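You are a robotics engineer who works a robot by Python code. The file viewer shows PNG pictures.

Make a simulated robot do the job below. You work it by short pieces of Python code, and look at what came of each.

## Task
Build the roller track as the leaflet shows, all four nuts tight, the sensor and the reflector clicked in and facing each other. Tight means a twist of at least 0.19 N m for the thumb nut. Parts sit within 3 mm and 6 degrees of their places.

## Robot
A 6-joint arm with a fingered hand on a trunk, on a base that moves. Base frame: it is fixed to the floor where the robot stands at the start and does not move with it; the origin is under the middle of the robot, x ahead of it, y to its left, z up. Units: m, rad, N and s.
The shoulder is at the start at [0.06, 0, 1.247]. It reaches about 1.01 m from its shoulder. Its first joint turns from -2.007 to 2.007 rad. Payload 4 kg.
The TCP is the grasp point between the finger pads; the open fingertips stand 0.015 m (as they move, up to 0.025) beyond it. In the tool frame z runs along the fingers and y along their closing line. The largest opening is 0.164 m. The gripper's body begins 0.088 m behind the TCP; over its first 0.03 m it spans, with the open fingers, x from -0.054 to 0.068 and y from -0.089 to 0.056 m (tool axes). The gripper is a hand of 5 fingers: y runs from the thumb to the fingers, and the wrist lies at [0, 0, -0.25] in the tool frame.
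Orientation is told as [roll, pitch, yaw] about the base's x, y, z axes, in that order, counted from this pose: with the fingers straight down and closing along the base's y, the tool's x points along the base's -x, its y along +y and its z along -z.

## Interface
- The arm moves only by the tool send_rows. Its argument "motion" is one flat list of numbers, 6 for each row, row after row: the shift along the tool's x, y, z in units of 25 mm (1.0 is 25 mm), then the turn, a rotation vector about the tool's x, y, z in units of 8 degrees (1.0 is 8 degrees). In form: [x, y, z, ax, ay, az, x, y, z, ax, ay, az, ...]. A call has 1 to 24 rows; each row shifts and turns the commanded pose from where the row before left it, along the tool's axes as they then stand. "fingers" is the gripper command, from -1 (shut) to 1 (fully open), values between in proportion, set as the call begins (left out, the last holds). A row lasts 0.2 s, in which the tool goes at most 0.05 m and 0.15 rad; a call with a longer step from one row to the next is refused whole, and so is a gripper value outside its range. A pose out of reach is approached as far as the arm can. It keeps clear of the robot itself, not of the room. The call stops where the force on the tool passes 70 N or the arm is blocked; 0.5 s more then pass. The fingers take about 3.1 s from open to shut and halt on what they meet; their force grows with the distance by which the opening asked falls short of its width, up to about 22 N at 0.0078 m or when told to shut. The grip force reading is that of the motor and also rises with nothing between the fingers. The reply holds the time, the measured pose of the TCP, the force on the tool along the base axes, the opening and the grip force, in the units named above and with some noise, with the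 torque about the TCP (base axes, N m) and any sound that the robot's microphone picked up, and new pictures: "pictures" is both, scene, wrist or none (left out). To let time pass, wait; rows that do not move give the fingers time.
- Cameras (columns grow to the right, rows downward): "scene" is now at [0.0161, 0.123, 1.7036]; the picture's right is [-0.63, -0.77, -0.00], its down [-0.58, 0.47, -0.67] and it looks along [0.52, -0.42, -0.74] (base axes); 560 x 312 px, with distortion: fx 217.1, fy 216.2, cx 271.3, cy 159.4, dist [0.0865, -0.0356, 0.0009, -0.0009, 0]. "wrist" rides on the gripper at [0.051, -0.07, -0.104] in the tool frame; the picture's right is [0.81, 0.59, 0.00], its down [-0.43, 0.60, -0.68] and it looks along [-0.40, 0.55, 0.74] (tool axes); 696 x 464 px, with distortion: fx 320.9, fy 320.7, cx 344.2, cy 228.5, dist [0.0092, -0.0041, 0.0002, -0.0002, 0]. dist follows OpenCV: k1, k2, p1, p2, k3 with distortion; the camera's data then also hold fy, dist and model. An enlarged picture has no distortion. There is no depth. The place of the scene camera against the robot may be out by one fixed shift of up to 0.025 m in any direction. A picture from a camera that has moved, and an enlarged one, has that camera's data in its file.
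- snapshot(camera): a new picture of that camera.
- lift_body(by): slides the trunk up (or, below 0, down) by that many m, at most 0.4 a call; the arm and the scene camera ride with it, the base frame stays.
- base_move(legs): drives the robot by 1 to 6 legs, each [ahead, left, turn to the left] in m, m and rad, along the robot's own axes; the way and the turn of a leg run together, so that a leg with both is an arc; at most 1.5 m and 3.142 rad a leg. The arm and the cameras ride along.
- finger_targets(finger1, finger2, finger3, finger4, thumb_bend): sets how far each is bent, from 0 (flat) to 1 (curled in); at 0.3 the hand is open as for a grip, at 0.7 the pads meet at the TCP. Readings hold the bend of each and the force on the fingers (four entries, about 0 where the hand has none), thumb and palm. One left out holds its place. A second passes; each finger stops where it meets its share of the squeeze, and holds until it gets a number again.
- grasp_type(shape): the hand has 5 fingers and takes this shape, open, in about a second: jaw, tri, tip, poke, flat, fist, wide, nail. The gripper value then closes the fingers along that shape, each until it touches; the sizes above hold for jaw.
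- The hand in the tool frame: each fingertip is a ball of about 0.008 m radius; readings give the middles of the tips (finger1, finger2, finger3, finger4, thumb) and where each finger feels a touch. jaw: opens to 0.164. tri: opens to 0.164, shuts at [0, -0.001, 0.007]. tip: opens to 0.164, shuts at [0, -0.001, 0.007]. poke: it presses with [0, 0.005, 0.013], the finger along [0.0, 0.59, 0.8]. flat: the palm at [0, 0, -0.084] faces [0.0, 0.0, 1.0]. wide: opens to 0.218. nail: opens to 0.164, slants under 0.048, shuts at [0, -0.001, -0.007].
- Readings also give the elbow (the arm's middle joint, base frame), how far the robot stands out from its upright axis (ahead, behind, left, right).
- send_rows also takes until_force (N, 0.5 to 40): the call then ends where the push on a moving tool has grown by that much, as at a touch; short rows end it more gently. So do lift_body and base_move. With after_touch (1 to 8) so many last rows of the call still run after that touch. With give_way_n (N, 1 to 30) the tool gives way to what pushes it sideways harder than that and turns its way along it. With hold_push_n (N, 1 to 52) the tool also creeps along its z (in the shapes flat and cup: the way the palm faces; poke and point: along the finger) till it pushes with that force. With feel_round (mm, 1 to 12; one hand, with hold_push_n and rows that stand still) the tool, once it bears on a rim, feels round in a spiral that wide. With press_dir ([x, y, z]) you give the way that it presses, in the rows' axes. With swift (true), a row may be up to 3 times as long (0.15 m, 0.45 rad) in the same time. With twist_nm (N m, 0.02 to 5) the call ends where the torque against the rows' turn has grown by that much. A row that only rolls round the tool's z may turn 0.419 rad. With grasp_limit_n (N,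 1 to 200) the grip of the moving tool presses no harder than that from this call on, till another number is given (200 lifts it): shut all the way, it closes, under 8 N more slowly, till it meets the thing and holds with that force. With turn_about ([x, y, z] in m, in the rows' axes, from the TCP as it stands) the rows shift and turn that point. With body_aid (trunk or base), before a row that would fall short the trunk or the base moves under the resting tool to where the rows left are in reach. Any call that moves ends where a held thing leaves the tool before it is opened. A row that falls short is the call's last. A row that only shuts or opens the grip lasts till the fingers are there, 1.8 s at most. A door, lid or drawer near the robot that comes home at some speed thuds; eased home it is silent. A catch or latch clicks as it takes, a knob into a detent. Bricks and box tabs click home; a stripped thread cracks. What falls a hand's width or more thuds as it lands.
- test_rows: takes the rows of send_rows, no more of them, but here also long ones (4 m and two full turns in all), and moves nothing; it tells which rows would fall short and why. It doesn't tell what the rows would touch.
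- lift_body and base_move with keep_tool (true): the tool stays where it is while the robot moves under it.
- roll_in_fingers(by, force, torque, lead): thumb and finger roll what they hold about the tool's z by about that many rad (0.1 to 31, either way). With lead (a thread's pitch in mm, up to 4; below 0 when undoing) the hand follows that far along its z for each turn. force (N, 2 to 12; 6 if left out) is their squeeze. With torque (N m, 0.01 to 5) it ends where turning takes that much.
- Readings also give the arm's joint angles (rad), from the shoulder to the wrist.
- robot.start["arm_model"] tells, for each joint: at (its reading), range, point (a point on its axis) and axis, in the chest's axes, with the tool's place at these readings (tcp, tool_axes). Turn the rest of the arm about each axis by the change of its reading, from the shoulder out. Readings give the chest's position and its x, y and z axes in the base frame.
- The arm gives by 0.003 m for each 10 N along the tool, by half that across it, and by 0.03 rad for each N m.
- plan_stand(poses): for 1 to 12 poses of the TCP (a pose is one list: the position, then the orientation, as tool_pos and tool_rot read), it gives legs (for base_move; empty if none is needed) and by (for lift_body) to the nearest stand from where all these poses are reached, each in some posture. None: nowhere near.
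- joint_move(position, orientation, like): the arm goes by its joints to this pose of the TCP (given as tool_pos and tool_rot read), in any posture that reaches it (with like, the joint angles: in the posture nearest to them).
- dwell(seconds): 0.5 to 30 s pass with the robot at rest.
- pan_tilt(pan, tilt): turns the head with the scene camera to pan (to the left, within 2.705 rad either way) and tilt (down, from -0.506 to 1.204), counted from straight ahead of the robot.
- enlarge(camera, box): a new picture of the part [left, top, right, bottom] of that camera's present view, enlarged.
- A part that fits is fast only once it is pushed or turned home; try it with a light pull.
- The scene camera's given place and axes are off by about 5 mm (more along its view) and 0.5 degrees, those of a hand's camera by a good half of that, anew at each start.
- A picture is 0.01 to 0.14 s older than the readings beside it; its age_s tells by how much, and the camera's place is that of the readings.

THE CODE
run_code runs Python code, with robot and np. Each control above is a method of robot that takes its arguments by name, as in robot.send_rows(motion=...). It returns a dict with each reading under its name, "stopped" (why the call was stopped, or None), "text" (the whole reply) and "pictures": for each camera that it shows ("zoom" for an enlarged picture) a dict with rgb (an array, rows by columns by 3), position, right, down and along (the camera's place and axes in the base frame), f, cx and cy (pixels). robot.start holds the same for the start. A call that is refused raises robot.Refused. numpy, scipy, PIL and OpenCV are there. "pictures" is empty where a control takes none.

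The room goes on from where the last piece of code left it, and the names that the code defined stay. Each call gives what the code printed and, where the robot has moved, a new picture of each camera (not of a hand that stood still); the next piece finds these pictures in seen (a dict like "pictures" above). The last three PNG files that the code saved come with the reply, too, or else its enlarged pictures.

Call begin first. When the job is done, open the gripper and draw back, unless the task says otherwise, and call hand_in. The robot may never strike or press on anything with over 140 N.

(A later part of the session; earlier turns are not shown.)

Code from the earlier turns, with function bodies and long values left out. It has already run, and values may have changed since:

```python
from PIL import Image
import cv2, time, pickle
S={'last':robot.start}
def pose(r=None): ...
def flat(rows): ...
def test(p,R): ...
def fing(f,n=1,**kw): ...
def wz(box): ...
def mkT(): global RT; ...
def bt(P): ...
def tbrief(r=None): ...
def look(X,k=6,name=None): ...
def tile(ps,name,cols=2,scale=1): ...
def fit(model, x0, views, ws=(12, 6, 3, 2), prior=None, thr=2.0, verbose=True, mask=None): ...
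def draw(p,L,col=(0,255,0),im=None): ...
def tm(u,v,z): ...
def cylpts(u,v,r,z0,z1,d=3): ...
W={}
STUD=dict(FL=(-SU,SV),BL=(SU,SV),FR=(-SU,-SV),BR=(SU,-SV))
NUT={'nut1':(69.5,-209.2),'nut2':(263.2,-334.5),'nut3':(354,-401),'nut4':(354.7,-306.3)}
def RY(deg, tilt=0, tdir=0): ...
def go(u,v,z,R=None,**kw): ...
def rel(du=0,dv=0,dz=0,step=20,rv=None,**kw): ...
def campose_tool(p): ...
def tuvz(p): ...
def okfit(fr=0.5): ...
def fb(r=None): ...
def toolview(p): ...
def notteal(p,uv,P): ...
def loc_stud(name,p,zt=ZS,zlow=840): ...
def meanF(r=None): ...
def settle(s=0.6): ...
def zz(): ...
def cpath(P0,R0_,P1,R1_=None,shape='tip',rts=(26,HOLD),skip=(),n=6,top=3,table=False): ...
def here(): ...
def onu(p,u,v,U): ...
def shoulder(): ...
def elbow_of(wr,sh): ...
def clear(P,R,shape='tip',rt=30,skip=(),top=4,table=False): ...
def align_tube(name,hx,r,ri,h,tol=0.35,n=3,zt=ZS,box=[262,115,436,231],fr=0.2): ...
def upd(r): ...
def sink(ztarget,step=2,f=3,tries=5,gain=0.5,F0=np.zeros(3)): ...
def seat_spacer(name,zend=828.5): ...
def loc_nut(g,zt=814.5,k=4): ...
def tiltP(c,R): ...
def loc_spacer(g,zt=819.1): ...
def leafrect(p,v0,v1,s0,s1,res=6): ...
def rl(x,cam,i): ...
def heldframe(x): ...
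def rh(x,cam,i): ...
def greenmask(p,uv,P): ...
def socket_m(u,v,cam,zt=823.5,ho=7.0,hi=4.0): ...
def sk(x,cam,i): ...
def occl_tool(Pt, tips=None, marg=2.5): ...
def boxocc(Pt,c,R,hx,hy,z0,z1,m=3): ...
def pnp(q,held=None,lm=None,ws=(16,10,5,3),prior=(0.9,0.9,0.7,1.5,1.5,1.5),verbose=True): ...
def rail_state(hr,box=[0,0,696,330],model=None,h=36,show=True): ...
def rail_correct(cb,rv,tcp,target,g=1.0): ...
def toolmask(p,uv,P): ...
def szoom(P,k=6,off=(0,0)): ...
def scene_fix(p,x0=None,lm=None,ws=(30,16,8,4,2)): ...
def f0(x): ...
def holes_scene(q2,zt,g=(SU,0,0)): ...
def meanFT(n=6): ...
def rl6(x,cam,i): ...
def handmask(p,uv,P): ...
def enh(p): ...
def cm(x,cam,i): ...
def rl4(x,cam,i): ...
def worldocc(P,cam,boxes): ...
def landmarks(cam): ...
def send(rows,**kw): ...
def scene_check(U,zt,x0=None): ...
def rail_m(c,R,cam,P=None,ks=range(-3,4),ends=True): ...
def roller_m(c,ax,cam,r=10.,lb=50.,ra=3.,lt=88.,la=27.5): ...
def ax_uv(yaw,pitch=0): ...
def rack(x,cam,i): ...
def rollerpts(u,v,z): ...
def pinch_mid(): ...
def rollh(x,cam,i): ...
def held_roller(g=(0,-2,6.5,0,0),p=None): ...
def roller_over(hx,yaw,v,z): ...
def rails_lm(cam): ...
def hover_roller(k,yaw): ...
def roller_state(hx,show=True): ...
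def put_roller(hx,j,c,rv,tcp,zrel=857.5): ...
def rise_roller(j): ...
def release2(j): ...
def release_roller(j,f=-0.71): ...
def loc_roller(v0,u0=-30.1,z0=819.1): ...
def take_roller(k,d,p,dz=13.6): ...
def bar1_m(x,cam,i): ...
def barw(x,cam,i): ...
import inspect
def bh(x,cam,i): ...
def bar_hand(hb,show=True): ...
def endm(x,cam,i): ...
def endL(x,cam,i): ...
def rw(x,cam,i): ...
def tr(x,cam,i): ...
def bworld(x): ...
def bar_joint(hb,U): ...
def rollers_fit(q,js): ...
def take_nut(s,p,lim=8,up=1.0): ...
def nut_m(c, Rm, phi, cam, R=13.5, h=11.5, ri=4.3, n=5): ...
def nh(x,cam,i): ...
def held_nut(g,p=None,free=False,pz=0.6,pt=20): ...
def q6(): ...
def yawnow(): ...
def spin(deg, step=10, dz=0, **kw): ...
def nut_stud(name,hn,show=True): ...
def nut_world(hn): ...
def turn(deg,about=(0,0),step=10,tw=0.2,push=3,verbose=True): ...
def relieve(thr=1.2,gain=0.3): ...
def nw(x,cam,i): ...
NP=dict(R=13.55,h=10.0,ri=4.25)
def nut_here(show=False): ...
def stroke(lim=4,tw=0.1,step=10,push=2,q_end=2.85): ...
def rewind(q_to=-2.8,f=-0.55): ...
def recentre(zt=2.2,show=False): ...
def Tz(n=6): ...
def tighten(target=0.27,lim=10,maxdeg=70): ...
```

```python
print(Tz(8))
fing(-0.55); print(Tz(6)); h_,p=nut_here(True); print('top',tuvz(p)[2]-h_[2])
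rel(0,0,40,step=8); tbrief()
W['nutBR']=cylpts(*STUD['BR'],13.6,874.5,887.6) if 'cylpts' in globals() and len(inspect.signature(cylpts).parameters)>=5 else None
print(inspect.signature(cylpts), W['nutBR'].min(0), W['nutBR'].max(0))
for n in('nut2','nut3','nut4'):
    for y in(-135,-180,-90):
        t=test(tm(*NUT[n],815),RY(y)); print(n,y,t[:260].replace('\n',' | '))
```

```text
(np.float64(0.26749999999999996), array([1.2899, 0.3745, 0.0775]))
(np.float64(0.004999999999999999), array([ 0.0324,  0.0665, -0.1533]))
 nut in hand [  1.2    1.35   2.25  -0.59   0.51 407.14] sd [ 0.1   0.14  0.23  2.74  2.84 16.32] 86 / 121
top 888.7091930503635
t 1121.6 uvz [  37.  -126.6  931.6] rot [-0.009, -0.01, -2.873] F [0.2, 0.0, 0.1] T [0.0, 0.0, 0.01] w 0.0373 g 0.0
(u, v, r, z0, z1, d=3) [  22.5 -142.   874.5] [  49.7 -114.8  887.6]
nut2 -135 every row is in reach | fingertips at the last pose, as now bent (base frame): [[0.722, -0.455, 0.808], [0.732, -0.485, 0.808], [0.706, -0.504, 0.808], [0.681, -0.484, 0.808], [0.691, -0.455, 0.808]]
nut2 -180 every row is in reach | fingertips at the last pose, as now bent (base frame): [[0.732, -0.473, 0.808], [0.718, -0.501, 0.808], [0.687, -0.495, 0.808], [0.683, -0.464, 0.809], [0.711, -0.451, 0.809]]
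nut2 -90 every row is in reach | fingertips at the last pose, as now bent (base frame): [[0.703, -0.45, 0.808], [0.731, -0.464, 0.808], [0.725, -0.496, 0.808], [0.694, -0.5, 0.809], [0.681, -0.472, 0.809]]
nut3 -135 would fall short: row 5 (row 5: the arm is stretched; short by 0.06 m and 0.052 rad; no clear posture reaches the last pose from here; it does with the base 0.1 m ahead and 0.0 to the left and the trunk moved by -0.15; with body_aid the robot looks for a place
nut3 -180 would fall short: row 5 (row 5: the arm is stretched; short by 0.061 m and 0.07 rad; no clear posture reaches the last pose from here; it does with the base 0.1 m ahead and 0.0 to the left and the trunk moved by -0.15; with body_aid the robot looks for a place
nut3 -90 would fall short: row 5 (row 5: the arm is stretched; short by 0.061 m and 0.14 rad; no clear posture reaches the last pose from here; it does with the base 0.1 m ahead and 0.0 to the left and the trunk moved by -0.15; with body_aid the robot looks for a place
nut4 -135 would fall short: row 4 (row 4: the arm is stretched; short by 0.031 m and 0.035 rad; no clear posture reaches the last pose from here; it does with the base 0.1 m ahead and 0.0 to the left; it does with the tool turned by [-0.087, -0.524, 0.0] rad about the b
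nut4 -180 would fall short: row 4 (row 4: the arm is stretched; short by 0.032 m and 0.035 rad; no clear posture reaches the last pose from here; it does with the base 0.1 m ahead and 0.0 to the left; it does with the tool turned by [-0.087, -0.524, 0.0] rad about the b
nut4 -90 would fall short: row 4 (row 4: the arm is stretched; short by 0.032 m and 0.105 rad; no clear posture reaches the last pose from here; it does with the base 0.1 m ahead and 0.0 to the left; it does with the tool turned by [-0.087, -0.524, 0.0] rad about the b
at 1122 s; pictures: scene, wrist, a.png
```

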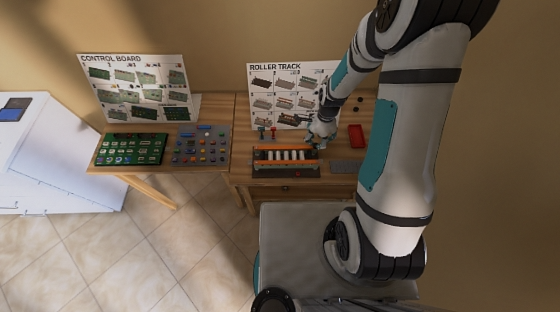

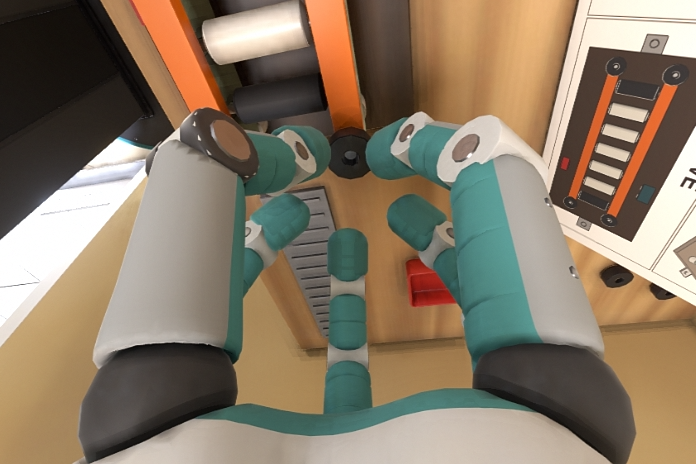

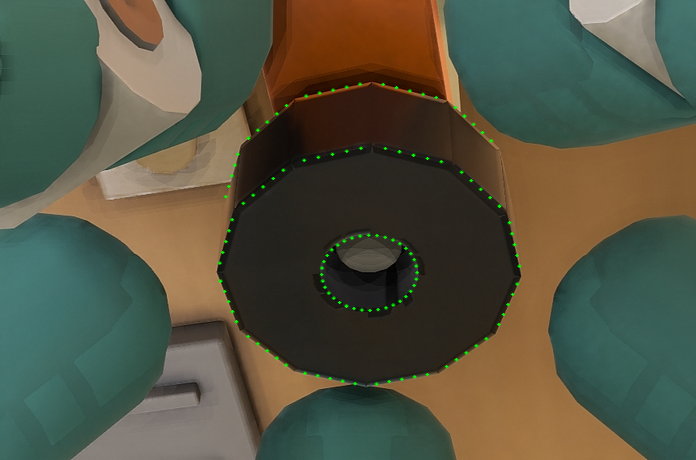

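```python
NUT['nut2']=(287.7,-369.4)
for y in(-90,-135,-160,-180,-210):
    print(y,cpath((*NUT['nut2'],900),RY(y),(*NUT['nut2'],816),shape='jaw',rts=(28,),skip=('nut2',)), cpath((150,-369,920),RY(y),(*NUT['nut2'],880),shape='jaw',rts=(28,),skip=('nut2',)))
```

```text
-90 [(15.5, 'nut3', 'f3.1'), (30.2, 'nut4', 'f2.1'), (39.6, 'tray', 'f5.1')] [(40.7, 'leaflet', 'f1.0'), (57.6, 'nut3', 'f3.2'), (57.7, 'tray', 'f5.2')]
-135 [(-6.5, 'leaflet', 'cam'), (17.8, 'nut3', 'f2.1'), (33.7, 'nut4', 'f1.1')] [(0.4, 'leaflet', 'cam'), (58.3, 'nut3', 'f2.2'), (58.9, 'tray', 'f4.2')]
-160 [(-2.4, 'leaflet', 'cam'), (15.2, 'nut3', 'f2.1'), (29.9, 'nut4', 'f1.1')] [(-2.0, 'leaflet', 'cam'), (57.5, 'nut3', 'f2.2'), (57.7, 'tray', 'f4.2')]
-180 [(21.7, 'nut3', 'f2.1'), (24.1, 'leaflet', 'cam'), (36.0, 'nut4', 'f1.1')] [(12.3, 'leaflet', 'cam'), (58.0, 'tray', 'f4.2'), (59.7, 'nut3', 'f2.2')]
-210 [(16.8, 'nut3', 'f1.1'), (32.6, 'nut4', 'f5.1'), (46.3, 'tray', 'f3.1')] [(44.8, 'leaflet', 'f5.0'), (53.3, 'wallB', 'cam'), (58.0, 'nut3', 'f1.2')]
at 1122 s; pictures: none, as the robot has not moved
```

```python
R=RY(-90)
def loc_nut2(g,zt=816.1):
    p=look(tm(g[0],g[1],zt-4),4); best=None
    def m(x,cam,i): return nut_m(tm(*x[:3]),RT,x[3],cam,**NP)
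    for ph in np.arange(0,523,87):
        S['nphi']=ph; x=fit(m,[g[0],g[1],zt,ph],[p],ws=(30,20,10,6,3),prior=[10,10,0.4,100],mask=notteal,thr=1.0,verbose=False)
        if best is None or S['fit']['inl']>best[0]['inl']: best=(S['fit'],x,ph)
    S['fit'],x,S['nphi']=best; print(' nut',np.round(x,2),S['fit']['inl'],'/',S['fit']['n'],'tcp',np.round(tuvz(p),1))
    return x,p,draw(p,m(x,p['position'],0))
go(37,-127,945,step=0.015); go(120,-330,940,R,step=0.025); go(200,-369,900,R,step=0.02)
print(test(tm(*NUT['nut2'],855),R)[:100]); 
go(*NUT['nut2'],855,R,step=0.015); fing(-0.5); settle(0.8); fb()
s,p,im=loc_nut2(NUT['nut2']); Image.fromarray(im).save('a.png'); print(S['last']['joint angles'])
```

```text
every row is in reach
fingertips at the last pose, as now bent (base frame): [[0.707, -0.45, 0.849],
w 0.0406 g 0.1 ff [0.0, 0.0, 0.1, 0.1, 0.1, 0.0] tips [[27.1, -8.5, 7.0], [16.7, 23.3, 7.3], [-15.5, 23.6, 6.9], [-26.9, -9.0, 6.4], [0.2, -28.0, 5.8]]
 nut [ 288.87 -367.06  816.31  316.2 ] 76 / 121 tcp [ 289.1 -368.6  857.1]
[0.344, 1.421, 0.0, 0.684, 0.005, 1.035, -0.349]
at 1131 s; pictures: scene, wrist, a.png
```

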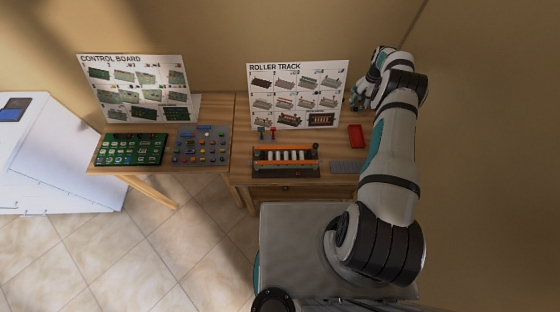

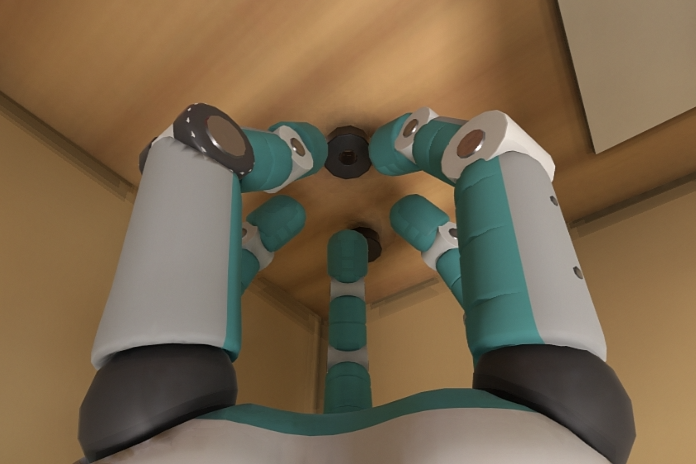

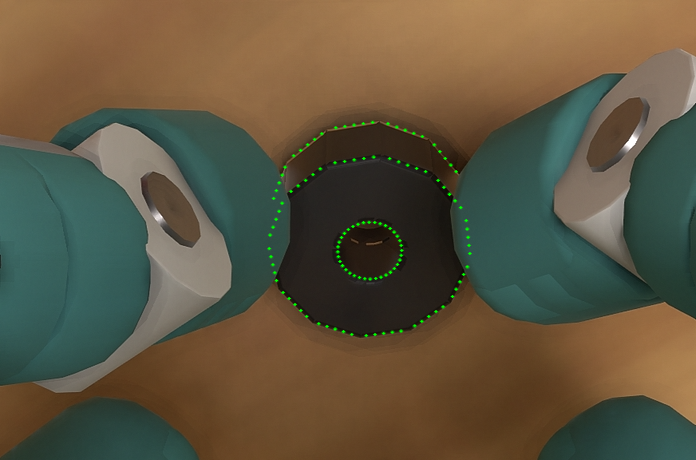

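```python
take_nut(s,p,up=1.5)
hn,p,im=held_nut([0.5,0.3,0.6,0,0,None],pz=0.7,pt=15); Image.fromarray(cv2.resize(im,None,fx=1.5,fy=1.5)).save('a.png')
del W['nut2']
```

```text
STOP: stopped in row 5: the force on the tool changed by as much a
t 1134.5 uvz [ 289.5 -369.6  814.7] rot [0.002, 0.004, -1.743] F [0.0, -0.9, 1.0] T [-0.02, -0.01, 0.0] w 0.041 g 0.1
w 0.0208 g 7.2 ff [6.5, 6.4, 7.3, 5.8, 7.0, 0.1] tips [[17.4, -6.1, 6.7], [11.0, 15.3, 6.5], [-10.2, 15.9, 7.0], [-18.4, -5.8, 6.0], [-0.8, -19.2, 7.4]]
[ 0.0728  0.1649 -0.22  ]
w 0.0199 g 8.0 ff [6.3, 7.7, 8.4, 6.5, 9.4, 0.0] tips [[16.2, -6.0, 6.0], [10.9, 15.6, 6.1], [-10.9, 14.6, 7.6], [-18.2, -5.6, 6.8], [0.0, -18.2, 6.4]]
 nut in hand [ 0.22 -0.2   0.22 -5.16 -4.19 91.48] sd [ 0.2   0.29  0.46 10.49 12.25 47.32] 36 / 121
at 1140 s; pictures: scene, wrist, a.png
```

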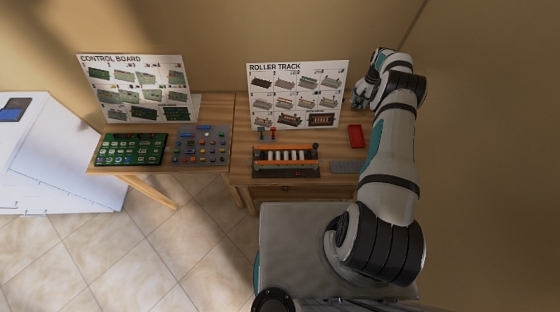

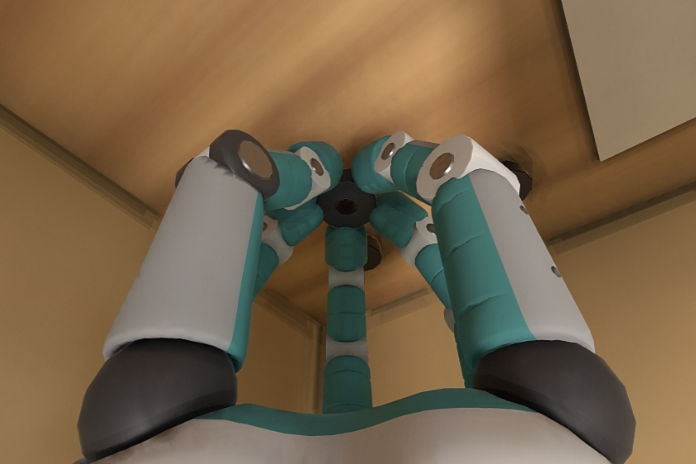

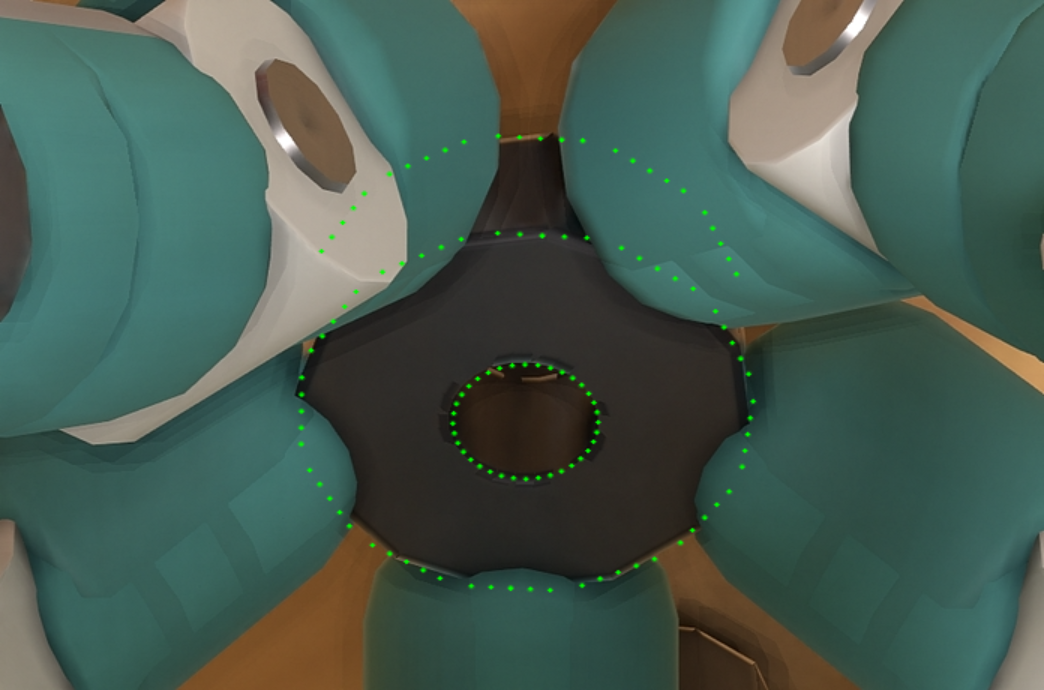

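```python
def held_nut2(p=None,z0=1.0,pz=1.0,pt=12):
    p=p or wz([276,150,416,243]); q=toolview(p); res=[]
    for ph in np.arange(0,523,44):
      for zz0 in (z0-1,z0+1):
        S['nphi']=ph; x0=[0.5-0.49*(zz0-z0),0.67*(zz0-z0),zz0,0,0,ph]
        x=fit(nh,x0,[q],ws=(14,8,5,3),prior=[3,3,pz*1.5,pt,pt,100],mask=notteal,thr=1.0,verbose=False); res.append((S['fit']['inl'],x,ph,S['fit']))
    res.sort(key=lambda r:-r[0])
    for r in res[:3]: print('  ',r[0],np.round(r[1],2))
    _,x,S['nphi'],S['fit']=res[0]
    return x,p,draw(q,nh(x,q['position'],0))
hn,p,im=held_nut2(p); Image.fromarray(cv2.resize(im,None,fx=1.5,fy=1.5)).save('b.png')
print(cpath((288,-368,850),R,(200,-369,900),shape='jaw',rts=(20,)),cpath((200,-369,900),R,(100,-300,945),shape='jaw',rts=(20,)))
go(280,-368,880,R,step=0.01); go(200,-369,910,R,step=0.02); go(100,-300,945,R,step=0.025); go(0,-50,950,RY(0),step=0.025)
go(-36.1,128.4,945,RY(90),step=0.025); print(q6())
go(-36.1,128.4,930,RY(100),step=0.01); print(q6())
def nut_stud(name,hn,show=True):
    settle(0.8); p=wz([262,105,436,243])
    hn,_,im=held_nut(hn,p=p,pz=0.3,pt=10); okfit(0.2)
    t,R=campose_tool(p); b=bt(t+R@(np.array([hn[0],hn[1],hn[2]+13.0])/1000))*1000
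    st,im2=loc_stud(name,p,zlow=876); okfit(0.4); d=st[:2]-b[:2]; print(' nut bottom',np.round(b,2),'stud',np.round(st,2),'err',np.round(d,2),'tilt',np.round((RT.T@R)[:2,2]*1000))
    if show: tile([im,im2],'a.png')
    return hn,d,b,st
hn,d,b,st=nut_stud('FL',hn)
```

```text
41 [ 0.24 -0.6  -0.02 -1.97  0.19 15.76]
   40 [-0.23  0.34  1.56 -1.33 -0.71 66.26]
   40 [  0.33  -0.44   0.42   1.12   0.84 212.83]
[(40.0, 'nut3', 'f3.2'), (43.1, 'leaflet', 'f1.0'), (45.7, 'tray', 'f5.2')] [(59.4, 'leaflet', 'f2.0'), (60.5, 'tray', 'f5.2'), (68.7, 'wallR', 'f4.0')]
-2.515
-2.714
 nut in hand [ 0.41 -0.36 -0.07 -3.57 -0.81 -0.74] sd [ 0.15  0.2   0.28  8.57  8.88 52.25] 48 / 121
fit [-35.33 126.47 884.12] sd [0.3  0.14 0.56] inl 92 / 102 med 0.24
 nut bottom [-34.59 128.96 917.14] stud [-35.33 126.47 884.12] err [-0.74 -2.49] tilt [0. 1.]
at 1153 s; pictures: scene, wrist, b.png, a.png
```

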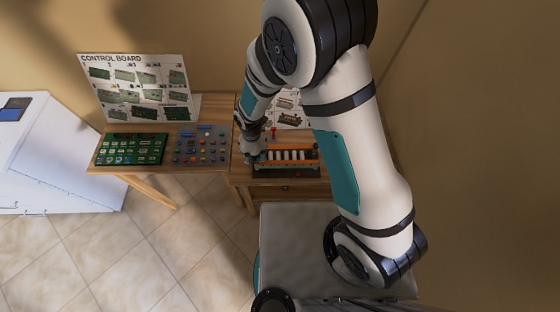

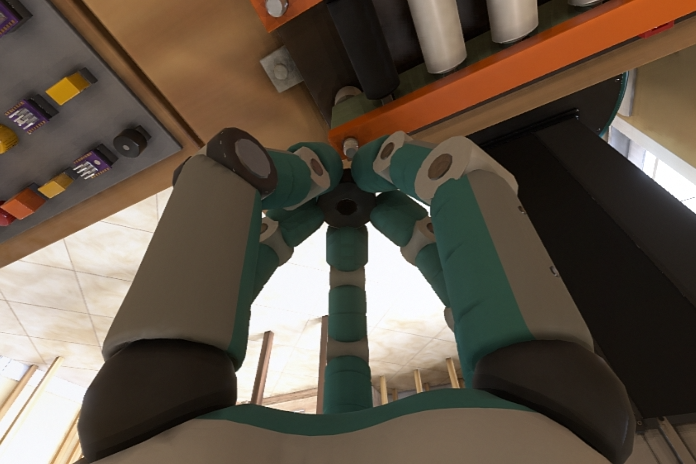

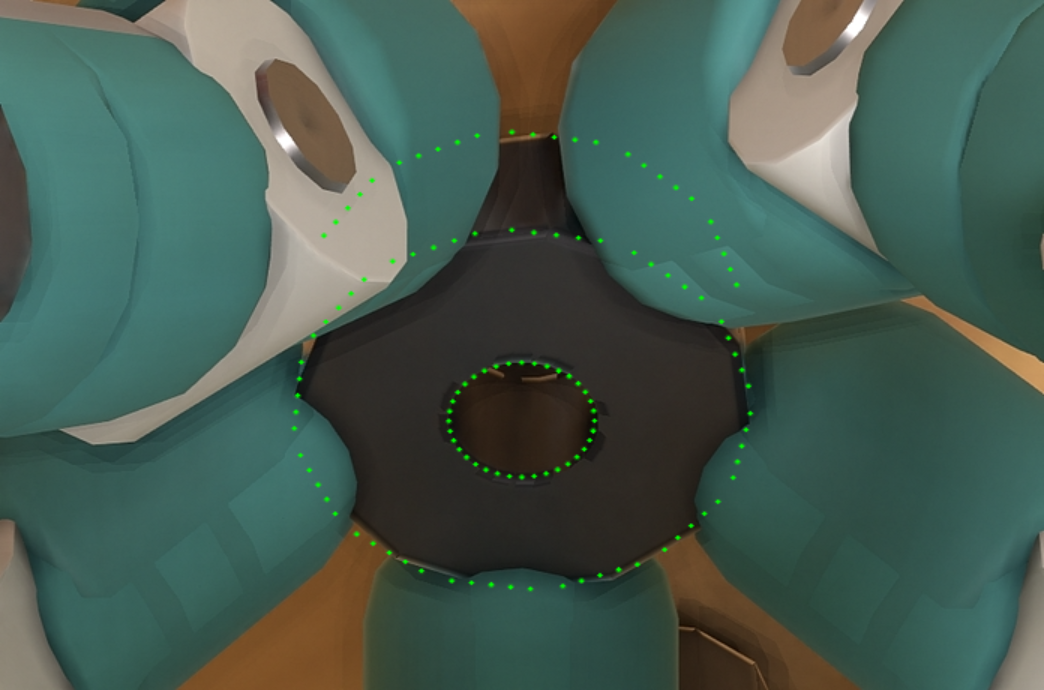

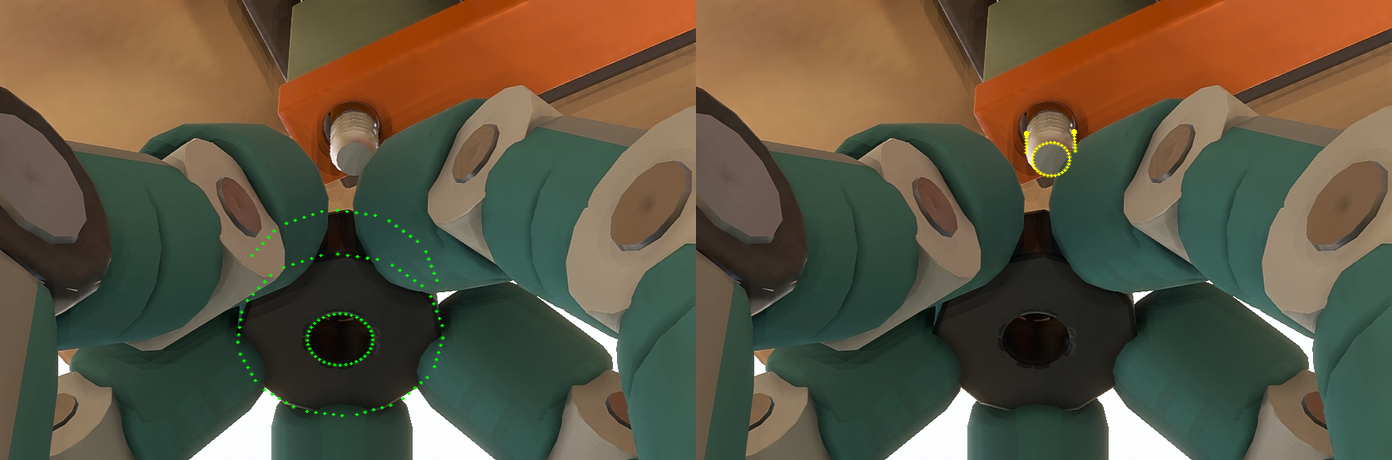

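```python
S['nphi']=262
hn,p_,im=held_nut([-0.1,0.3,1.2,0,0,262],pz=0.7,pt=10); Image.fromarray(cv2.resize(im,None,fx=1.5,fy=1.5)).save('b.png')
rel(-0.6,-2.2,0,step=3)
hn,d,b,st=nut_stud('FL',hn)
```

```text
nut in hand [  0.13   0.23   0.78  -1.28  -2.48 337.44] sd [ 0.21  0.29  0.44  7.68  8.22 40.48] 30 / 121
 nut in hand [ -0.26   0.06   0.76  -3.7   -2.73 337.07] sd [ 0.14  0.2   0.28  8.42  8.72 45.23] 45 / 121
fit [-34.73 127.2  883.84] sd [0.29 0.14 0.55] inl 100 / 102 med 0.13
 nut bottom [-34.73 128.34 915.59] stud [-34.73 127.2  883.84] err [-0.   -1.14] tilt [-1.  1.]
at 1154 s; pictures: scene, wrist, b.png, a.png
```

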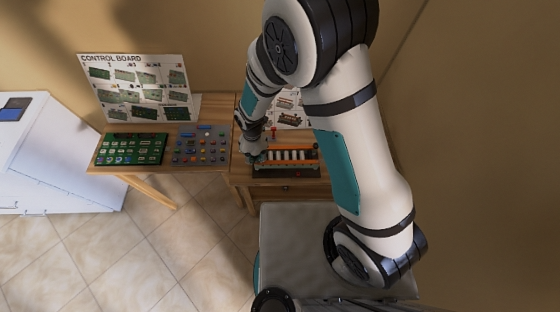

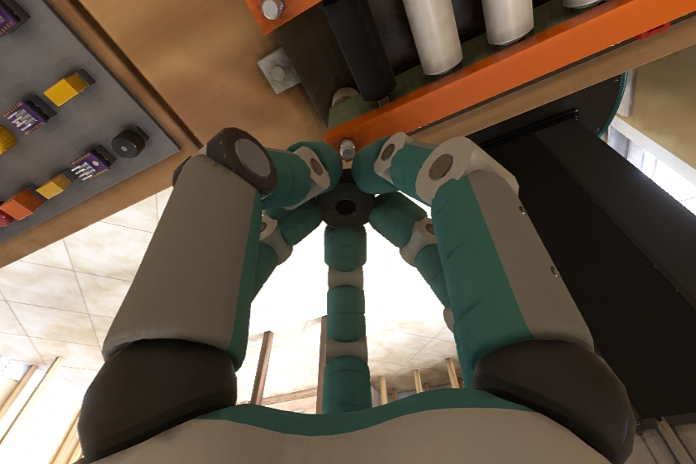

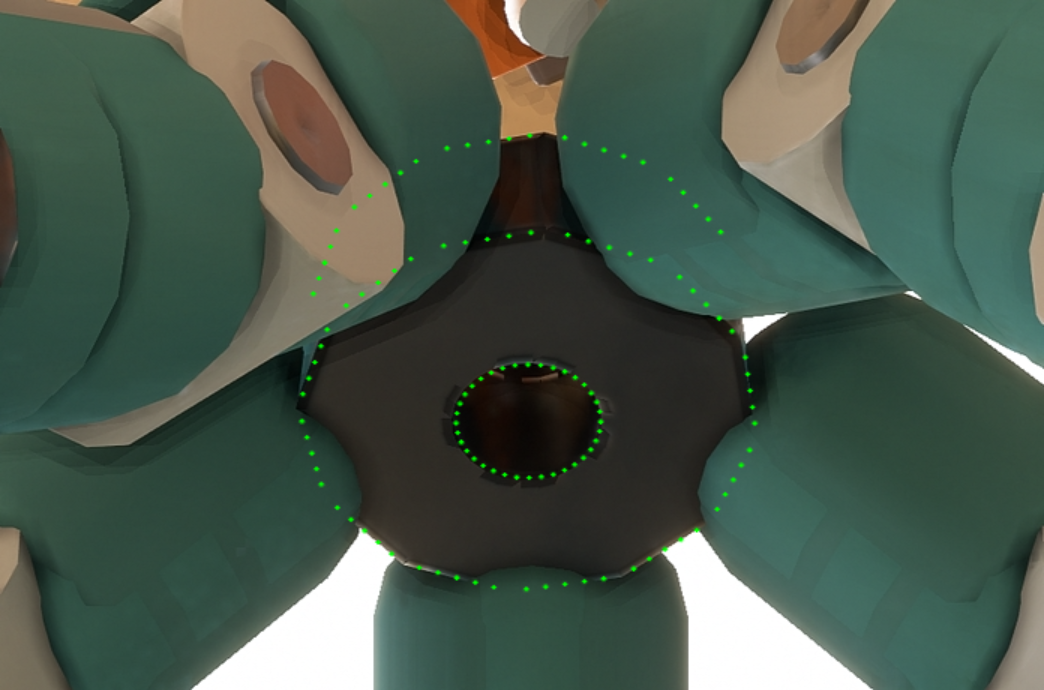

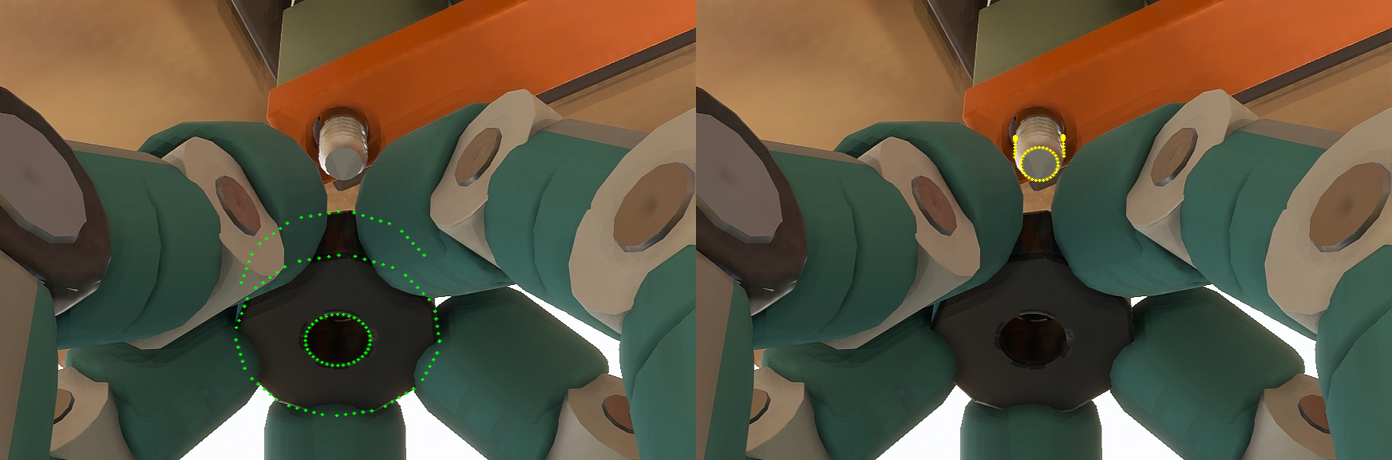

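```python
def put_nut(hn,d,b):
    off=zz()-b[2]
    rel(d[0],d[1],-(b[2]-887),step=6); settle(0.6); tbrief()
    r=rel(0,0,-11,step=1.0,until_force=2.5); settle(0.6); print(meanF(),'bottom',round(zz()-hn[2]-13,1),np.round(here(),1))
    if zz()-hn[2]-13>881.0:
        r=upd(robot.send_rows(motion=[0]*6*3,hold_push_n=5,feel_round=3)); print(r['text'].split('time_s')[0]); settle(0.6)
        print(meanF(),'bottom',round(zz()-hn[2]-13,1),np.round(here(),1))
    fb()
    h2,p,im=held_nut(hn,pz=0.7,pt=25); Image.fromarray(cv2.resize(im,None,fx=1.4,fy=1.4)).save('a.png'); print(tuvz(p))
put_nut(hn,d,b)
```

```text
t 1156.4 uvz [-35.  125.1 901.7] rot [0.003, -0.003, 1.577] F [0.2, 0.2, -0.2] T [-0.02, 0.0, -0.01] w 0.0203 g 8.3
  STOP: stopped in row 6: the force on the tool changed by as much a
[-0.3869  0.298  -0.42  ] bottom 884.4 [-34.5 125.7 898.2]
  >> the tool went since the first touch: [-0.0012, 0.0004, -0.0005]

[ 0.1993 -4.2895  7.94  ] bottom 879.7 [-36.  126.9 893.5]
w 0.0204 g 7.6 ff [7.1, 7.2, 10.5, 7.1, 11.3, 0.0] tips [[16.0, -5.9, 7.4], [11.6, 13.4, 5.9], [-11.1, 14.5, 7.4], [-17.6, -6.1, 6.6], [-0.2, -17.8, 7.4]]
 nut in hand [ -0.1    0.35   0.67 -11.11 -16.85 363.49] sd [ 0.24  0.33  0.51 11.37 12.44 39.23] 35 / 121
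[-36.4191 128.5317 893.2617]
at 1177 s; pictures: scene, wrist, a.png
```

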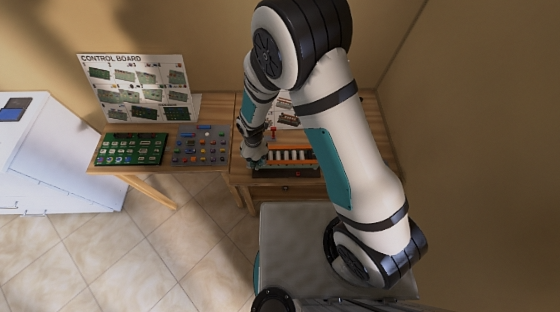

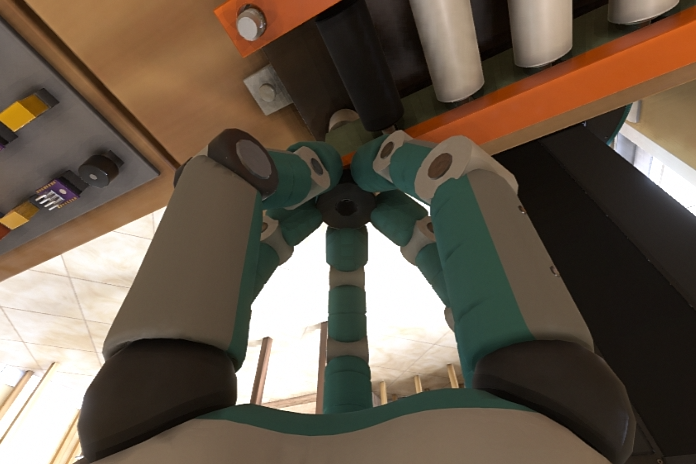

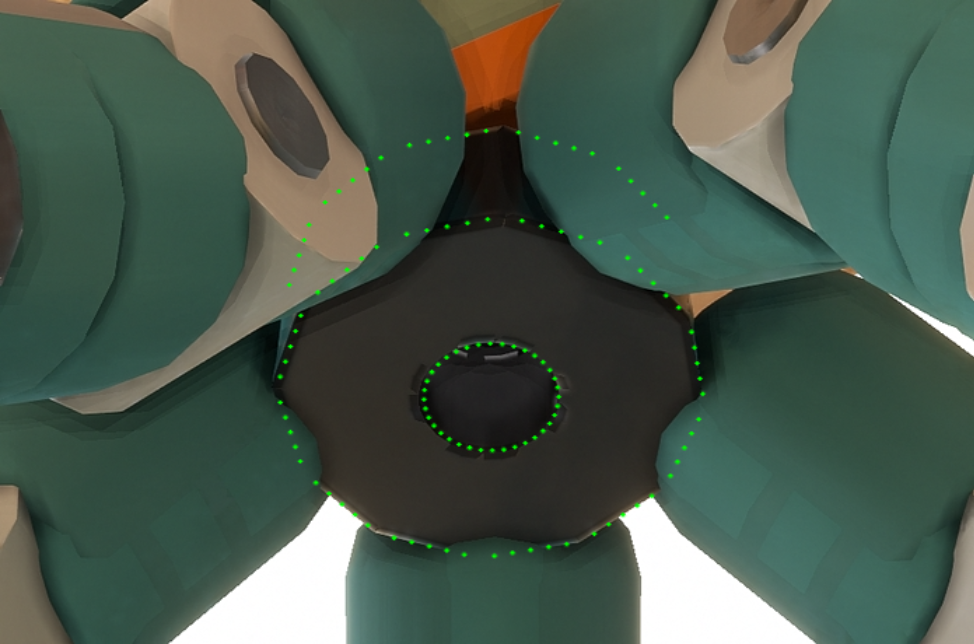

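```python
def first_stroke():
    F=meanF(); rel(*np.clip(F[:2]*0.25,-1.2,1.2),max(0,(F[2]-3)*0.25),step=2); print(np.round(relieve(),1))
    while q6()<2.7:
        r=turn(min(80,np.degrees(2.85-q6())),tw=0.12,push=3); assert not r['stopped']; relieve()
    z0=zz(); r=rel(0,0,3,step=0.5,until_force=5); settle(0.5); F=meanF(); print('pull',np.round(F,1),round(zz()-z0,1))
    rel(0,0,-1.0,step=1)
    return F[2]<-1.5
ok=first_stroke(); print(ok)
```

```text
[ 1.7 -2.   4.7]
 turned 80.4 q6 -1.316 uvz [-36.9 126.  892.7] F [-3.  2.  3.] T [0.04, 0.01, 0.01] g 8.2  []
 turned 80.4 q6 0.087 uvz [-34.9 127.3 893.2] F [-0.3  5.9  2.1] T [0.07, 0.01, 0.02] g 8.0  []
 turned 79.4 q6 1.477 uvz [-35.2 128.2 892.9] F [ 4.7 -0.1  2.3] T [0.0, -0.01, 0.04] g 8.1  []
 turned 79.3 q6 2.861 uvz [-35.2 126.8 892.2] F [ 3.9 -3.9  3.2] T [-0.02, -0.05, 0.03] g 7.6  []
pull [-1.9  0.4 -2.7] 0.2
True
at 1194 s; pictures: scene, wrist
```

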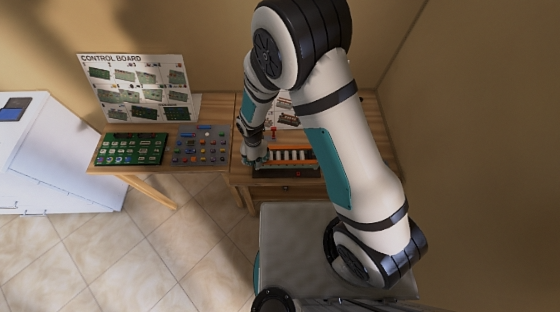

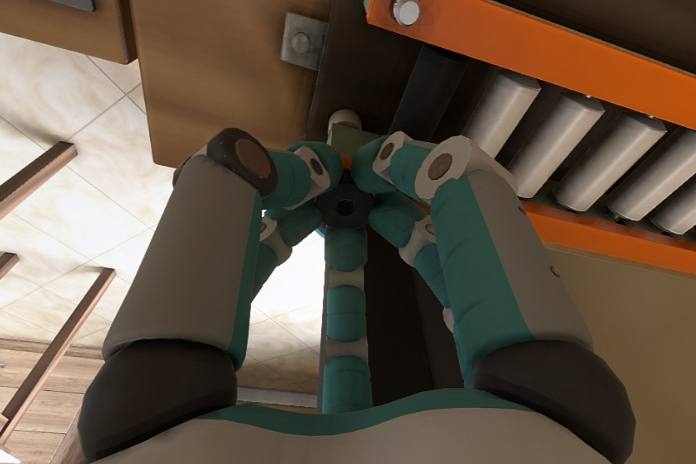

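```python
def relieve(thr=2.0,gain=0.18):
    settle(0.5); F=meanF()
    if np.linalg.norm(F[:2])>thr:
        d=np.clip(F[:2]*gain,-1.0,1.0); rel(d[0],d[1],0,step=2)
    return F
def rundown(n=5):
    for k in range(n):
        rewind(); top=recentre(zt=2.5,show=True)
        st,dg=stroke(step=10 if top>889.5 else 8); print(st,round(dg))
        if st: print(meanFT(3)); return top
top=rundown()
```

```text
nut in hand [ -0.69   0.37   0.44  -0.11  -0.59 461.08] sd [ 0.1   0.14  0.22  2.81  2.75 15.65] 84 / 121
  top 892.9 move [-0.5  0.6  2.1]
w 0.0208 g 3.8 ff [3.9, 3.3, 4.1, 3.9, 3.3, 0.1] tips [[16.9, -6.2, 7.5], [10.6, 15.7, 7.4], [-11.2, 15.8, 6.4], [-18.4, -6.4, 7.2], [0.1, -19.9, 6.7]]
 turned 110.0 q6 -0.871 uvz [-36.3 125.7 893.2] F [-2.4  0.7  2.5] T [0.04, 0.0, 0.02] g 4.1  []
 turned 109.1 q6 1.033 uvz [-35.8 127.9 894.3] F [-0.9  4.7  1.3] T [0.06, 0.01, 0.04] g 3.5  []
 turned 104.2 q6 2.852 uvz [-35.6 126.6 893.1] F [ 2.8 -0.8  3.6] T [-0.01, -0.03, 0.02] g 4.2  []
False 323
 nut in hand [ 0.76 -0.26  1.15 -0.41 -0.36 69.59] sd [ 0.09  0.13  0.21  2.77  2.73 15.36] 85 / 121
  top 892.0 move [ 0.5 -0.7  1.4]
w 0.0227 g 3.4 ff [4.2, 2.9, 3.4, 3.9, 3.2, 0.0] tips [[16.9, -4.5, 7.2], [11.6, 16.7, 6.0], [-10.8, 15.9, 6.1], [-18.0, -5.4, 5.5], [0.1, -17.4, 6.1]]
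 turned 109.7 q6 -0.864 uvz [-35.7 126.4 893.4] F [-3.1  1.1  0.3] T [0.02, 0.04, 0.02] g 3.9  []
 turned 109.3 q6 1.047 uvz [-35.7 126.6 892.2] F [-0.6  3.5  1.3] T [0.03, 0.01, 0.06] g 3.5  []
 turned 104.0 q6 2.862 uvz [-35.5 128.  891.3] F [ 2.9 -1.6  2.6] T [-0.01, -0.04, -0.02] g 4.1  []
False 323
 nut in hand [  0.79   0.17   0.8   -0.16  -0.13 192.14] sd [ 0.1   0.14  0.22  2.76  2.77 15.56] 92 / 121
  top 889.5 move [ 0.1 -0.8  1.7]
w 0.0185 g 3.3 ff [3.8, 2.9, 4.2, 4.9, 2.9, 0.0] tips [[17.1, -6.0, 7.5], [11.4, 16.3, 7.3], [-11.9, 15.5, 6.7], [-17.4, -5.7, 7.6], [0.4, -18.2, 6.3]]
 turned 110.4 q6 -0.878 uvz [-36.9 125.9 891.6] F [-4.1  1.6  1.7] T [0.04, 0.03, 0.05] g 3.9  []
 turned 109.3 q6 1.028 uvz [-35.9 127.5 891.7] F [-3.2  3.9  2.3] T [0.08, 0.03, 0.07] g 4.0  []
 turned 104.9 q6 2.861 uvz [-35.4 126.6 890.1] F [2.  2.5 1.3] T [0.06, -0.02, 0.03] g 4.3  []
False 325
 nut in hand [  0.3   -0.45   1.74  -0.08   0.07 313.83] sd [ 0.09  0.13  0.21  2.73  2.74 14.55] 92 / 121
  top 888.6 move [ 0.5 -0.2  0.8]
w 0.0179 g 4.2 ff [2.4, 4.5, 3.9, 4.4, 4.0, 0.1] tips [[18.4, -5.8, 7.2], [11.4, 14.9, 7.5], [-11.7, 15.4, 6.7], [-19.3, -6.7, 7.7], [0.2, -17.4, 7.4]]
 turned 110.2 q6 -0.892 uvz [-35.  126.6 890. ] F [-3.1  1.   2.3] T [0.01, -0.02, 0.06] g 3.8  []
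 turned 68.1 q6 0.297 uvz [-35.  127.2 889.8] F [-0.8  0.9  0.6] T [-0.01, 0.01, 0.13] g 4.1  []
True 178
(array([-0.5583,  0.5828,  1.02  ]), array([0.0191, 0.0067, 0.1133]))
at 1269 s; pictures: scene, wrist, a.png
```

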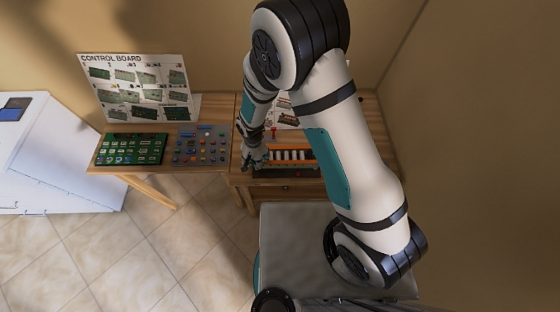

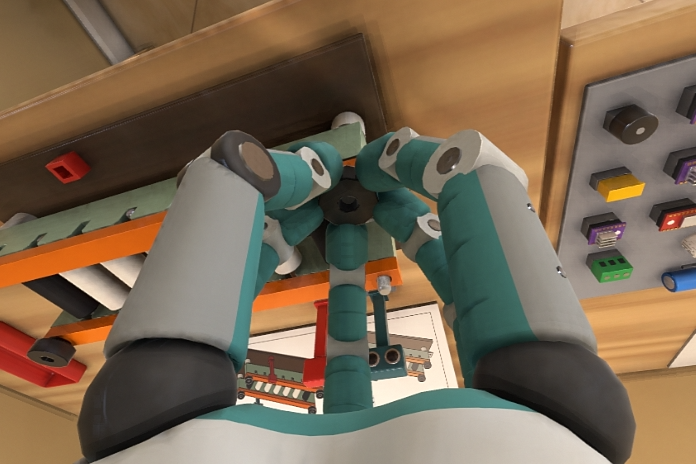

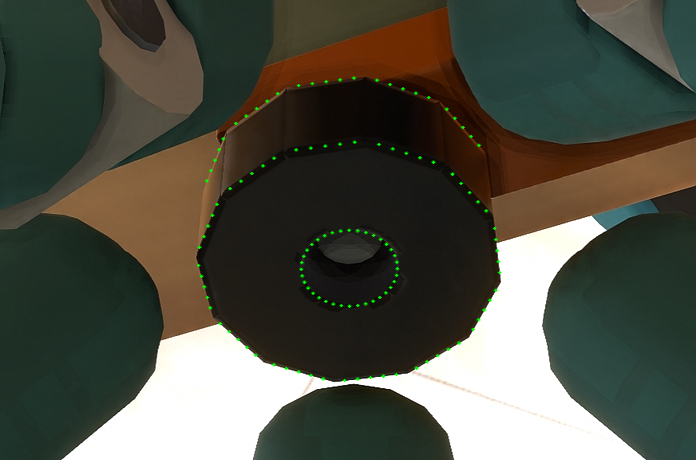

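```python
def tighten(target=0.275,lim=10,maxdeg=70):
    fing(-1,grasp_limit_n=lim); send([[0]*6]*3); relieve(thr=2)
    y0=q6(); T,F=Tz(3); log=[(0,round(T,3))]
    while np.degrees(q6()-y0)<maxdeg and q6()<2.92:
        dg=8.0 if T<target-0.07 else 4.0
        r=upd(robot.send_rows(motion=flat([[0,0,0,0,0,dg/8/4]]*4)))
        hd=r['text'].split('time_s')[0].strip()
        if hd or 'sound' in r['text'] or 'crack' in r['text']: print(r['text'][:200])
        T,F=Tz(4 if T<target-0.06 else 8); a=np.degrees(q6()-y0); log.append((round(a,1),round(T,3)))
        assert T<0.42
        if T>=target: break
    print([(float(a),float(t)) for a,t in log],np.round(F,1)); return log
def leave_nut(name):
    fing(-0.55); print('free',Tz(4)); h_,p=nut_here(True); print('top',tuvz(p)[2]-h_[2])
    rel(0,0,40,step=8); W['nut'+name]=cylpts(*STUD[name],13.6,874.5,888)
log=tighten(); leave_nut('FL')
```

```text
[(0.0, 0.133), (6.8, 0.212), (12.1, 0.217), (16.6, 0.236), (19.7, 0.226), (24.4, 0.25), (27.8, 0.274), (32.5, 0.282)] [-0.4  0.3  0.1]
free (np.float64(-8.6736173798840345e-19), array([ 0.0613, -0.0604, -0.1575]))
 nut in hand [ 0.92 -0.07  0.94  0.38  0.15 66.78] sd [ 0.09  0.13  0.21  2.75  2.78 15.  ] 82 / 121
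top 888.7675170574936
at 1312 s; pictures: scene, wrist, a.png
```

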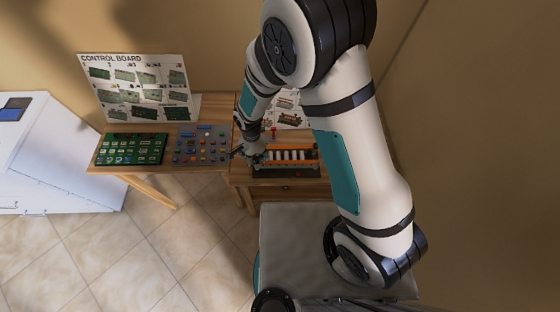

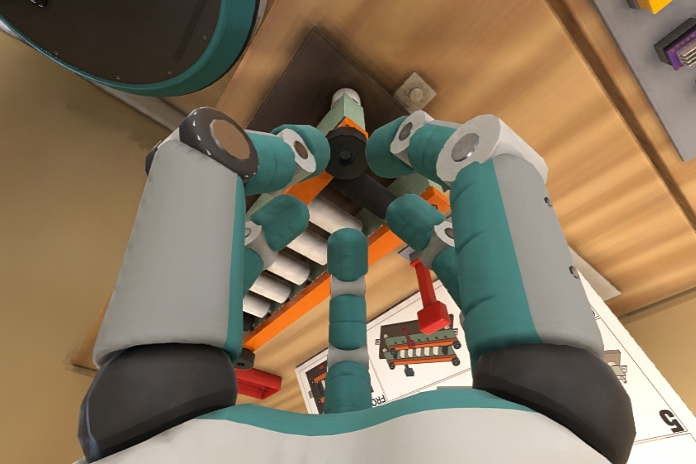

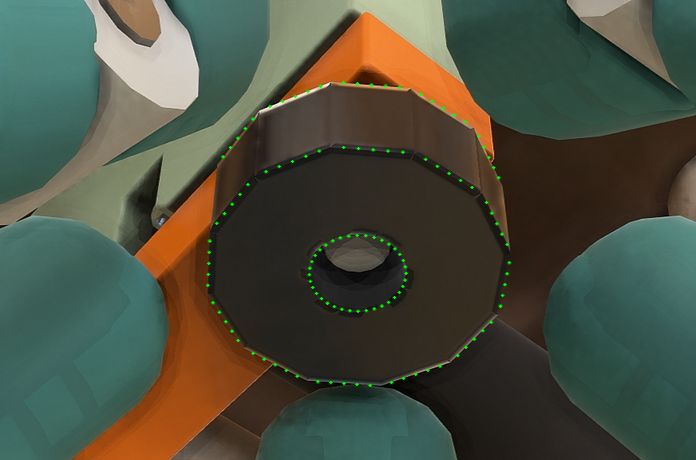

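```python
go(-36,128,950,step=0.015); go(0,-100,955,RY(-90),step=0.025); go(100,-330,945,RY(-90),step=0.025)
print(shoulder()); S['sh']=shoulder()+np.array([100,0,0])
for n in('nut3','nut4'):
    print(n)
    for tilt in((0,) if n=='nut3' else (0,5,8)):
        best=[]
        for y in range(60,-271,-10):
            c=sorted(sum([clear(np.array([*NUT[n],z]),RY(y,tilt,-90),'jaw',28,skip=(n,),top=2) for z in(816,850,880)],[]))[:2]; best.append((c[0][0],y,c))
        best.sort(reverse=True)
        for b_ in best[:4]: print(' ',tilt,b_[1],b_[2])
S['sh']=None
print(W['leaflet'].min(0),W['leaflet'].max(0),W['leaffoot'].min(0),W['leaffoot'].max(0))
```

```text
[-391.8744 -125.8905 1264.998 ]
nut3
  0 -170 [(32.0, 'wallB', 'f1.0'), (32.0, 'wallB', 'f1.0')]
  0 -90 [(31.5, 'wallR', 'f4.0'), (31.5, 'wallR', 'f4.0')]
  0 -100 [(31.1, 'wallB', 'f2.0'), (31.1, 'wallB', 'f2.0')]
  0 -160 [(30.9, 'wallR', 'f3.0'), (30.9, 'wallR', 'f3.0')]
nut4
  0 60 [(-12.3, 'leaflet', 'forearm'), (-2.6, 'leaflet', 'wristj')]
  0 50 [(-12.3, 'leaflet', 'forearm'), (-2.6, 'leaflet', 'wristj')]
  0 40 [(-12.3, 'leaflet', 'forearm'), (-2.6, 'leaflet', 'wristj')]
  0 30 [(-12.3, 'leaflet', 'forearm'), (-2.6, 'leaflet', 'wristj')]
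  5 60 [(7.8, 'leaflet', 'forearm'), (12.2, 'leaffoot', 'f3.2')]
  5 50 [(7.8, 'leaflet', 'forearm'), (10.8, 'leaffoot', 'f3.2')]
  5 40 [(7.8, 'leaflet', 'forearm'), (10.1, 'leaffoot', 'f3.2')]
  5 30 [(7.8, 'leaflet', 'forearm'), (10.2, 'leaffoot', 'f3.2')]
  8 0 [(15.2, 'leaffoot', 'f3.2'), (19.5, 'leaflet', 'forearm')]
  8 -70 [(14.7, 'leaffoot', 'f2.2'), (15.5, 'leaflet', 'cam')]
  8 -140 [(14.3, 'leaffoot', 'f1.2'), (17.8, 'leaflet', 'cam')]
  8 -150 [(13.7, 'leaffoot', 'f5.2'), (19.5, 'leaflet', 'forearm')]
[ 171.6333 -261.5     801.3   ] [ 339.8702  160.     1078.3961] [ 180.  -260.5  803. ] [376. 160. 806.]
at 1319 s; pictures: scene, wrist
```

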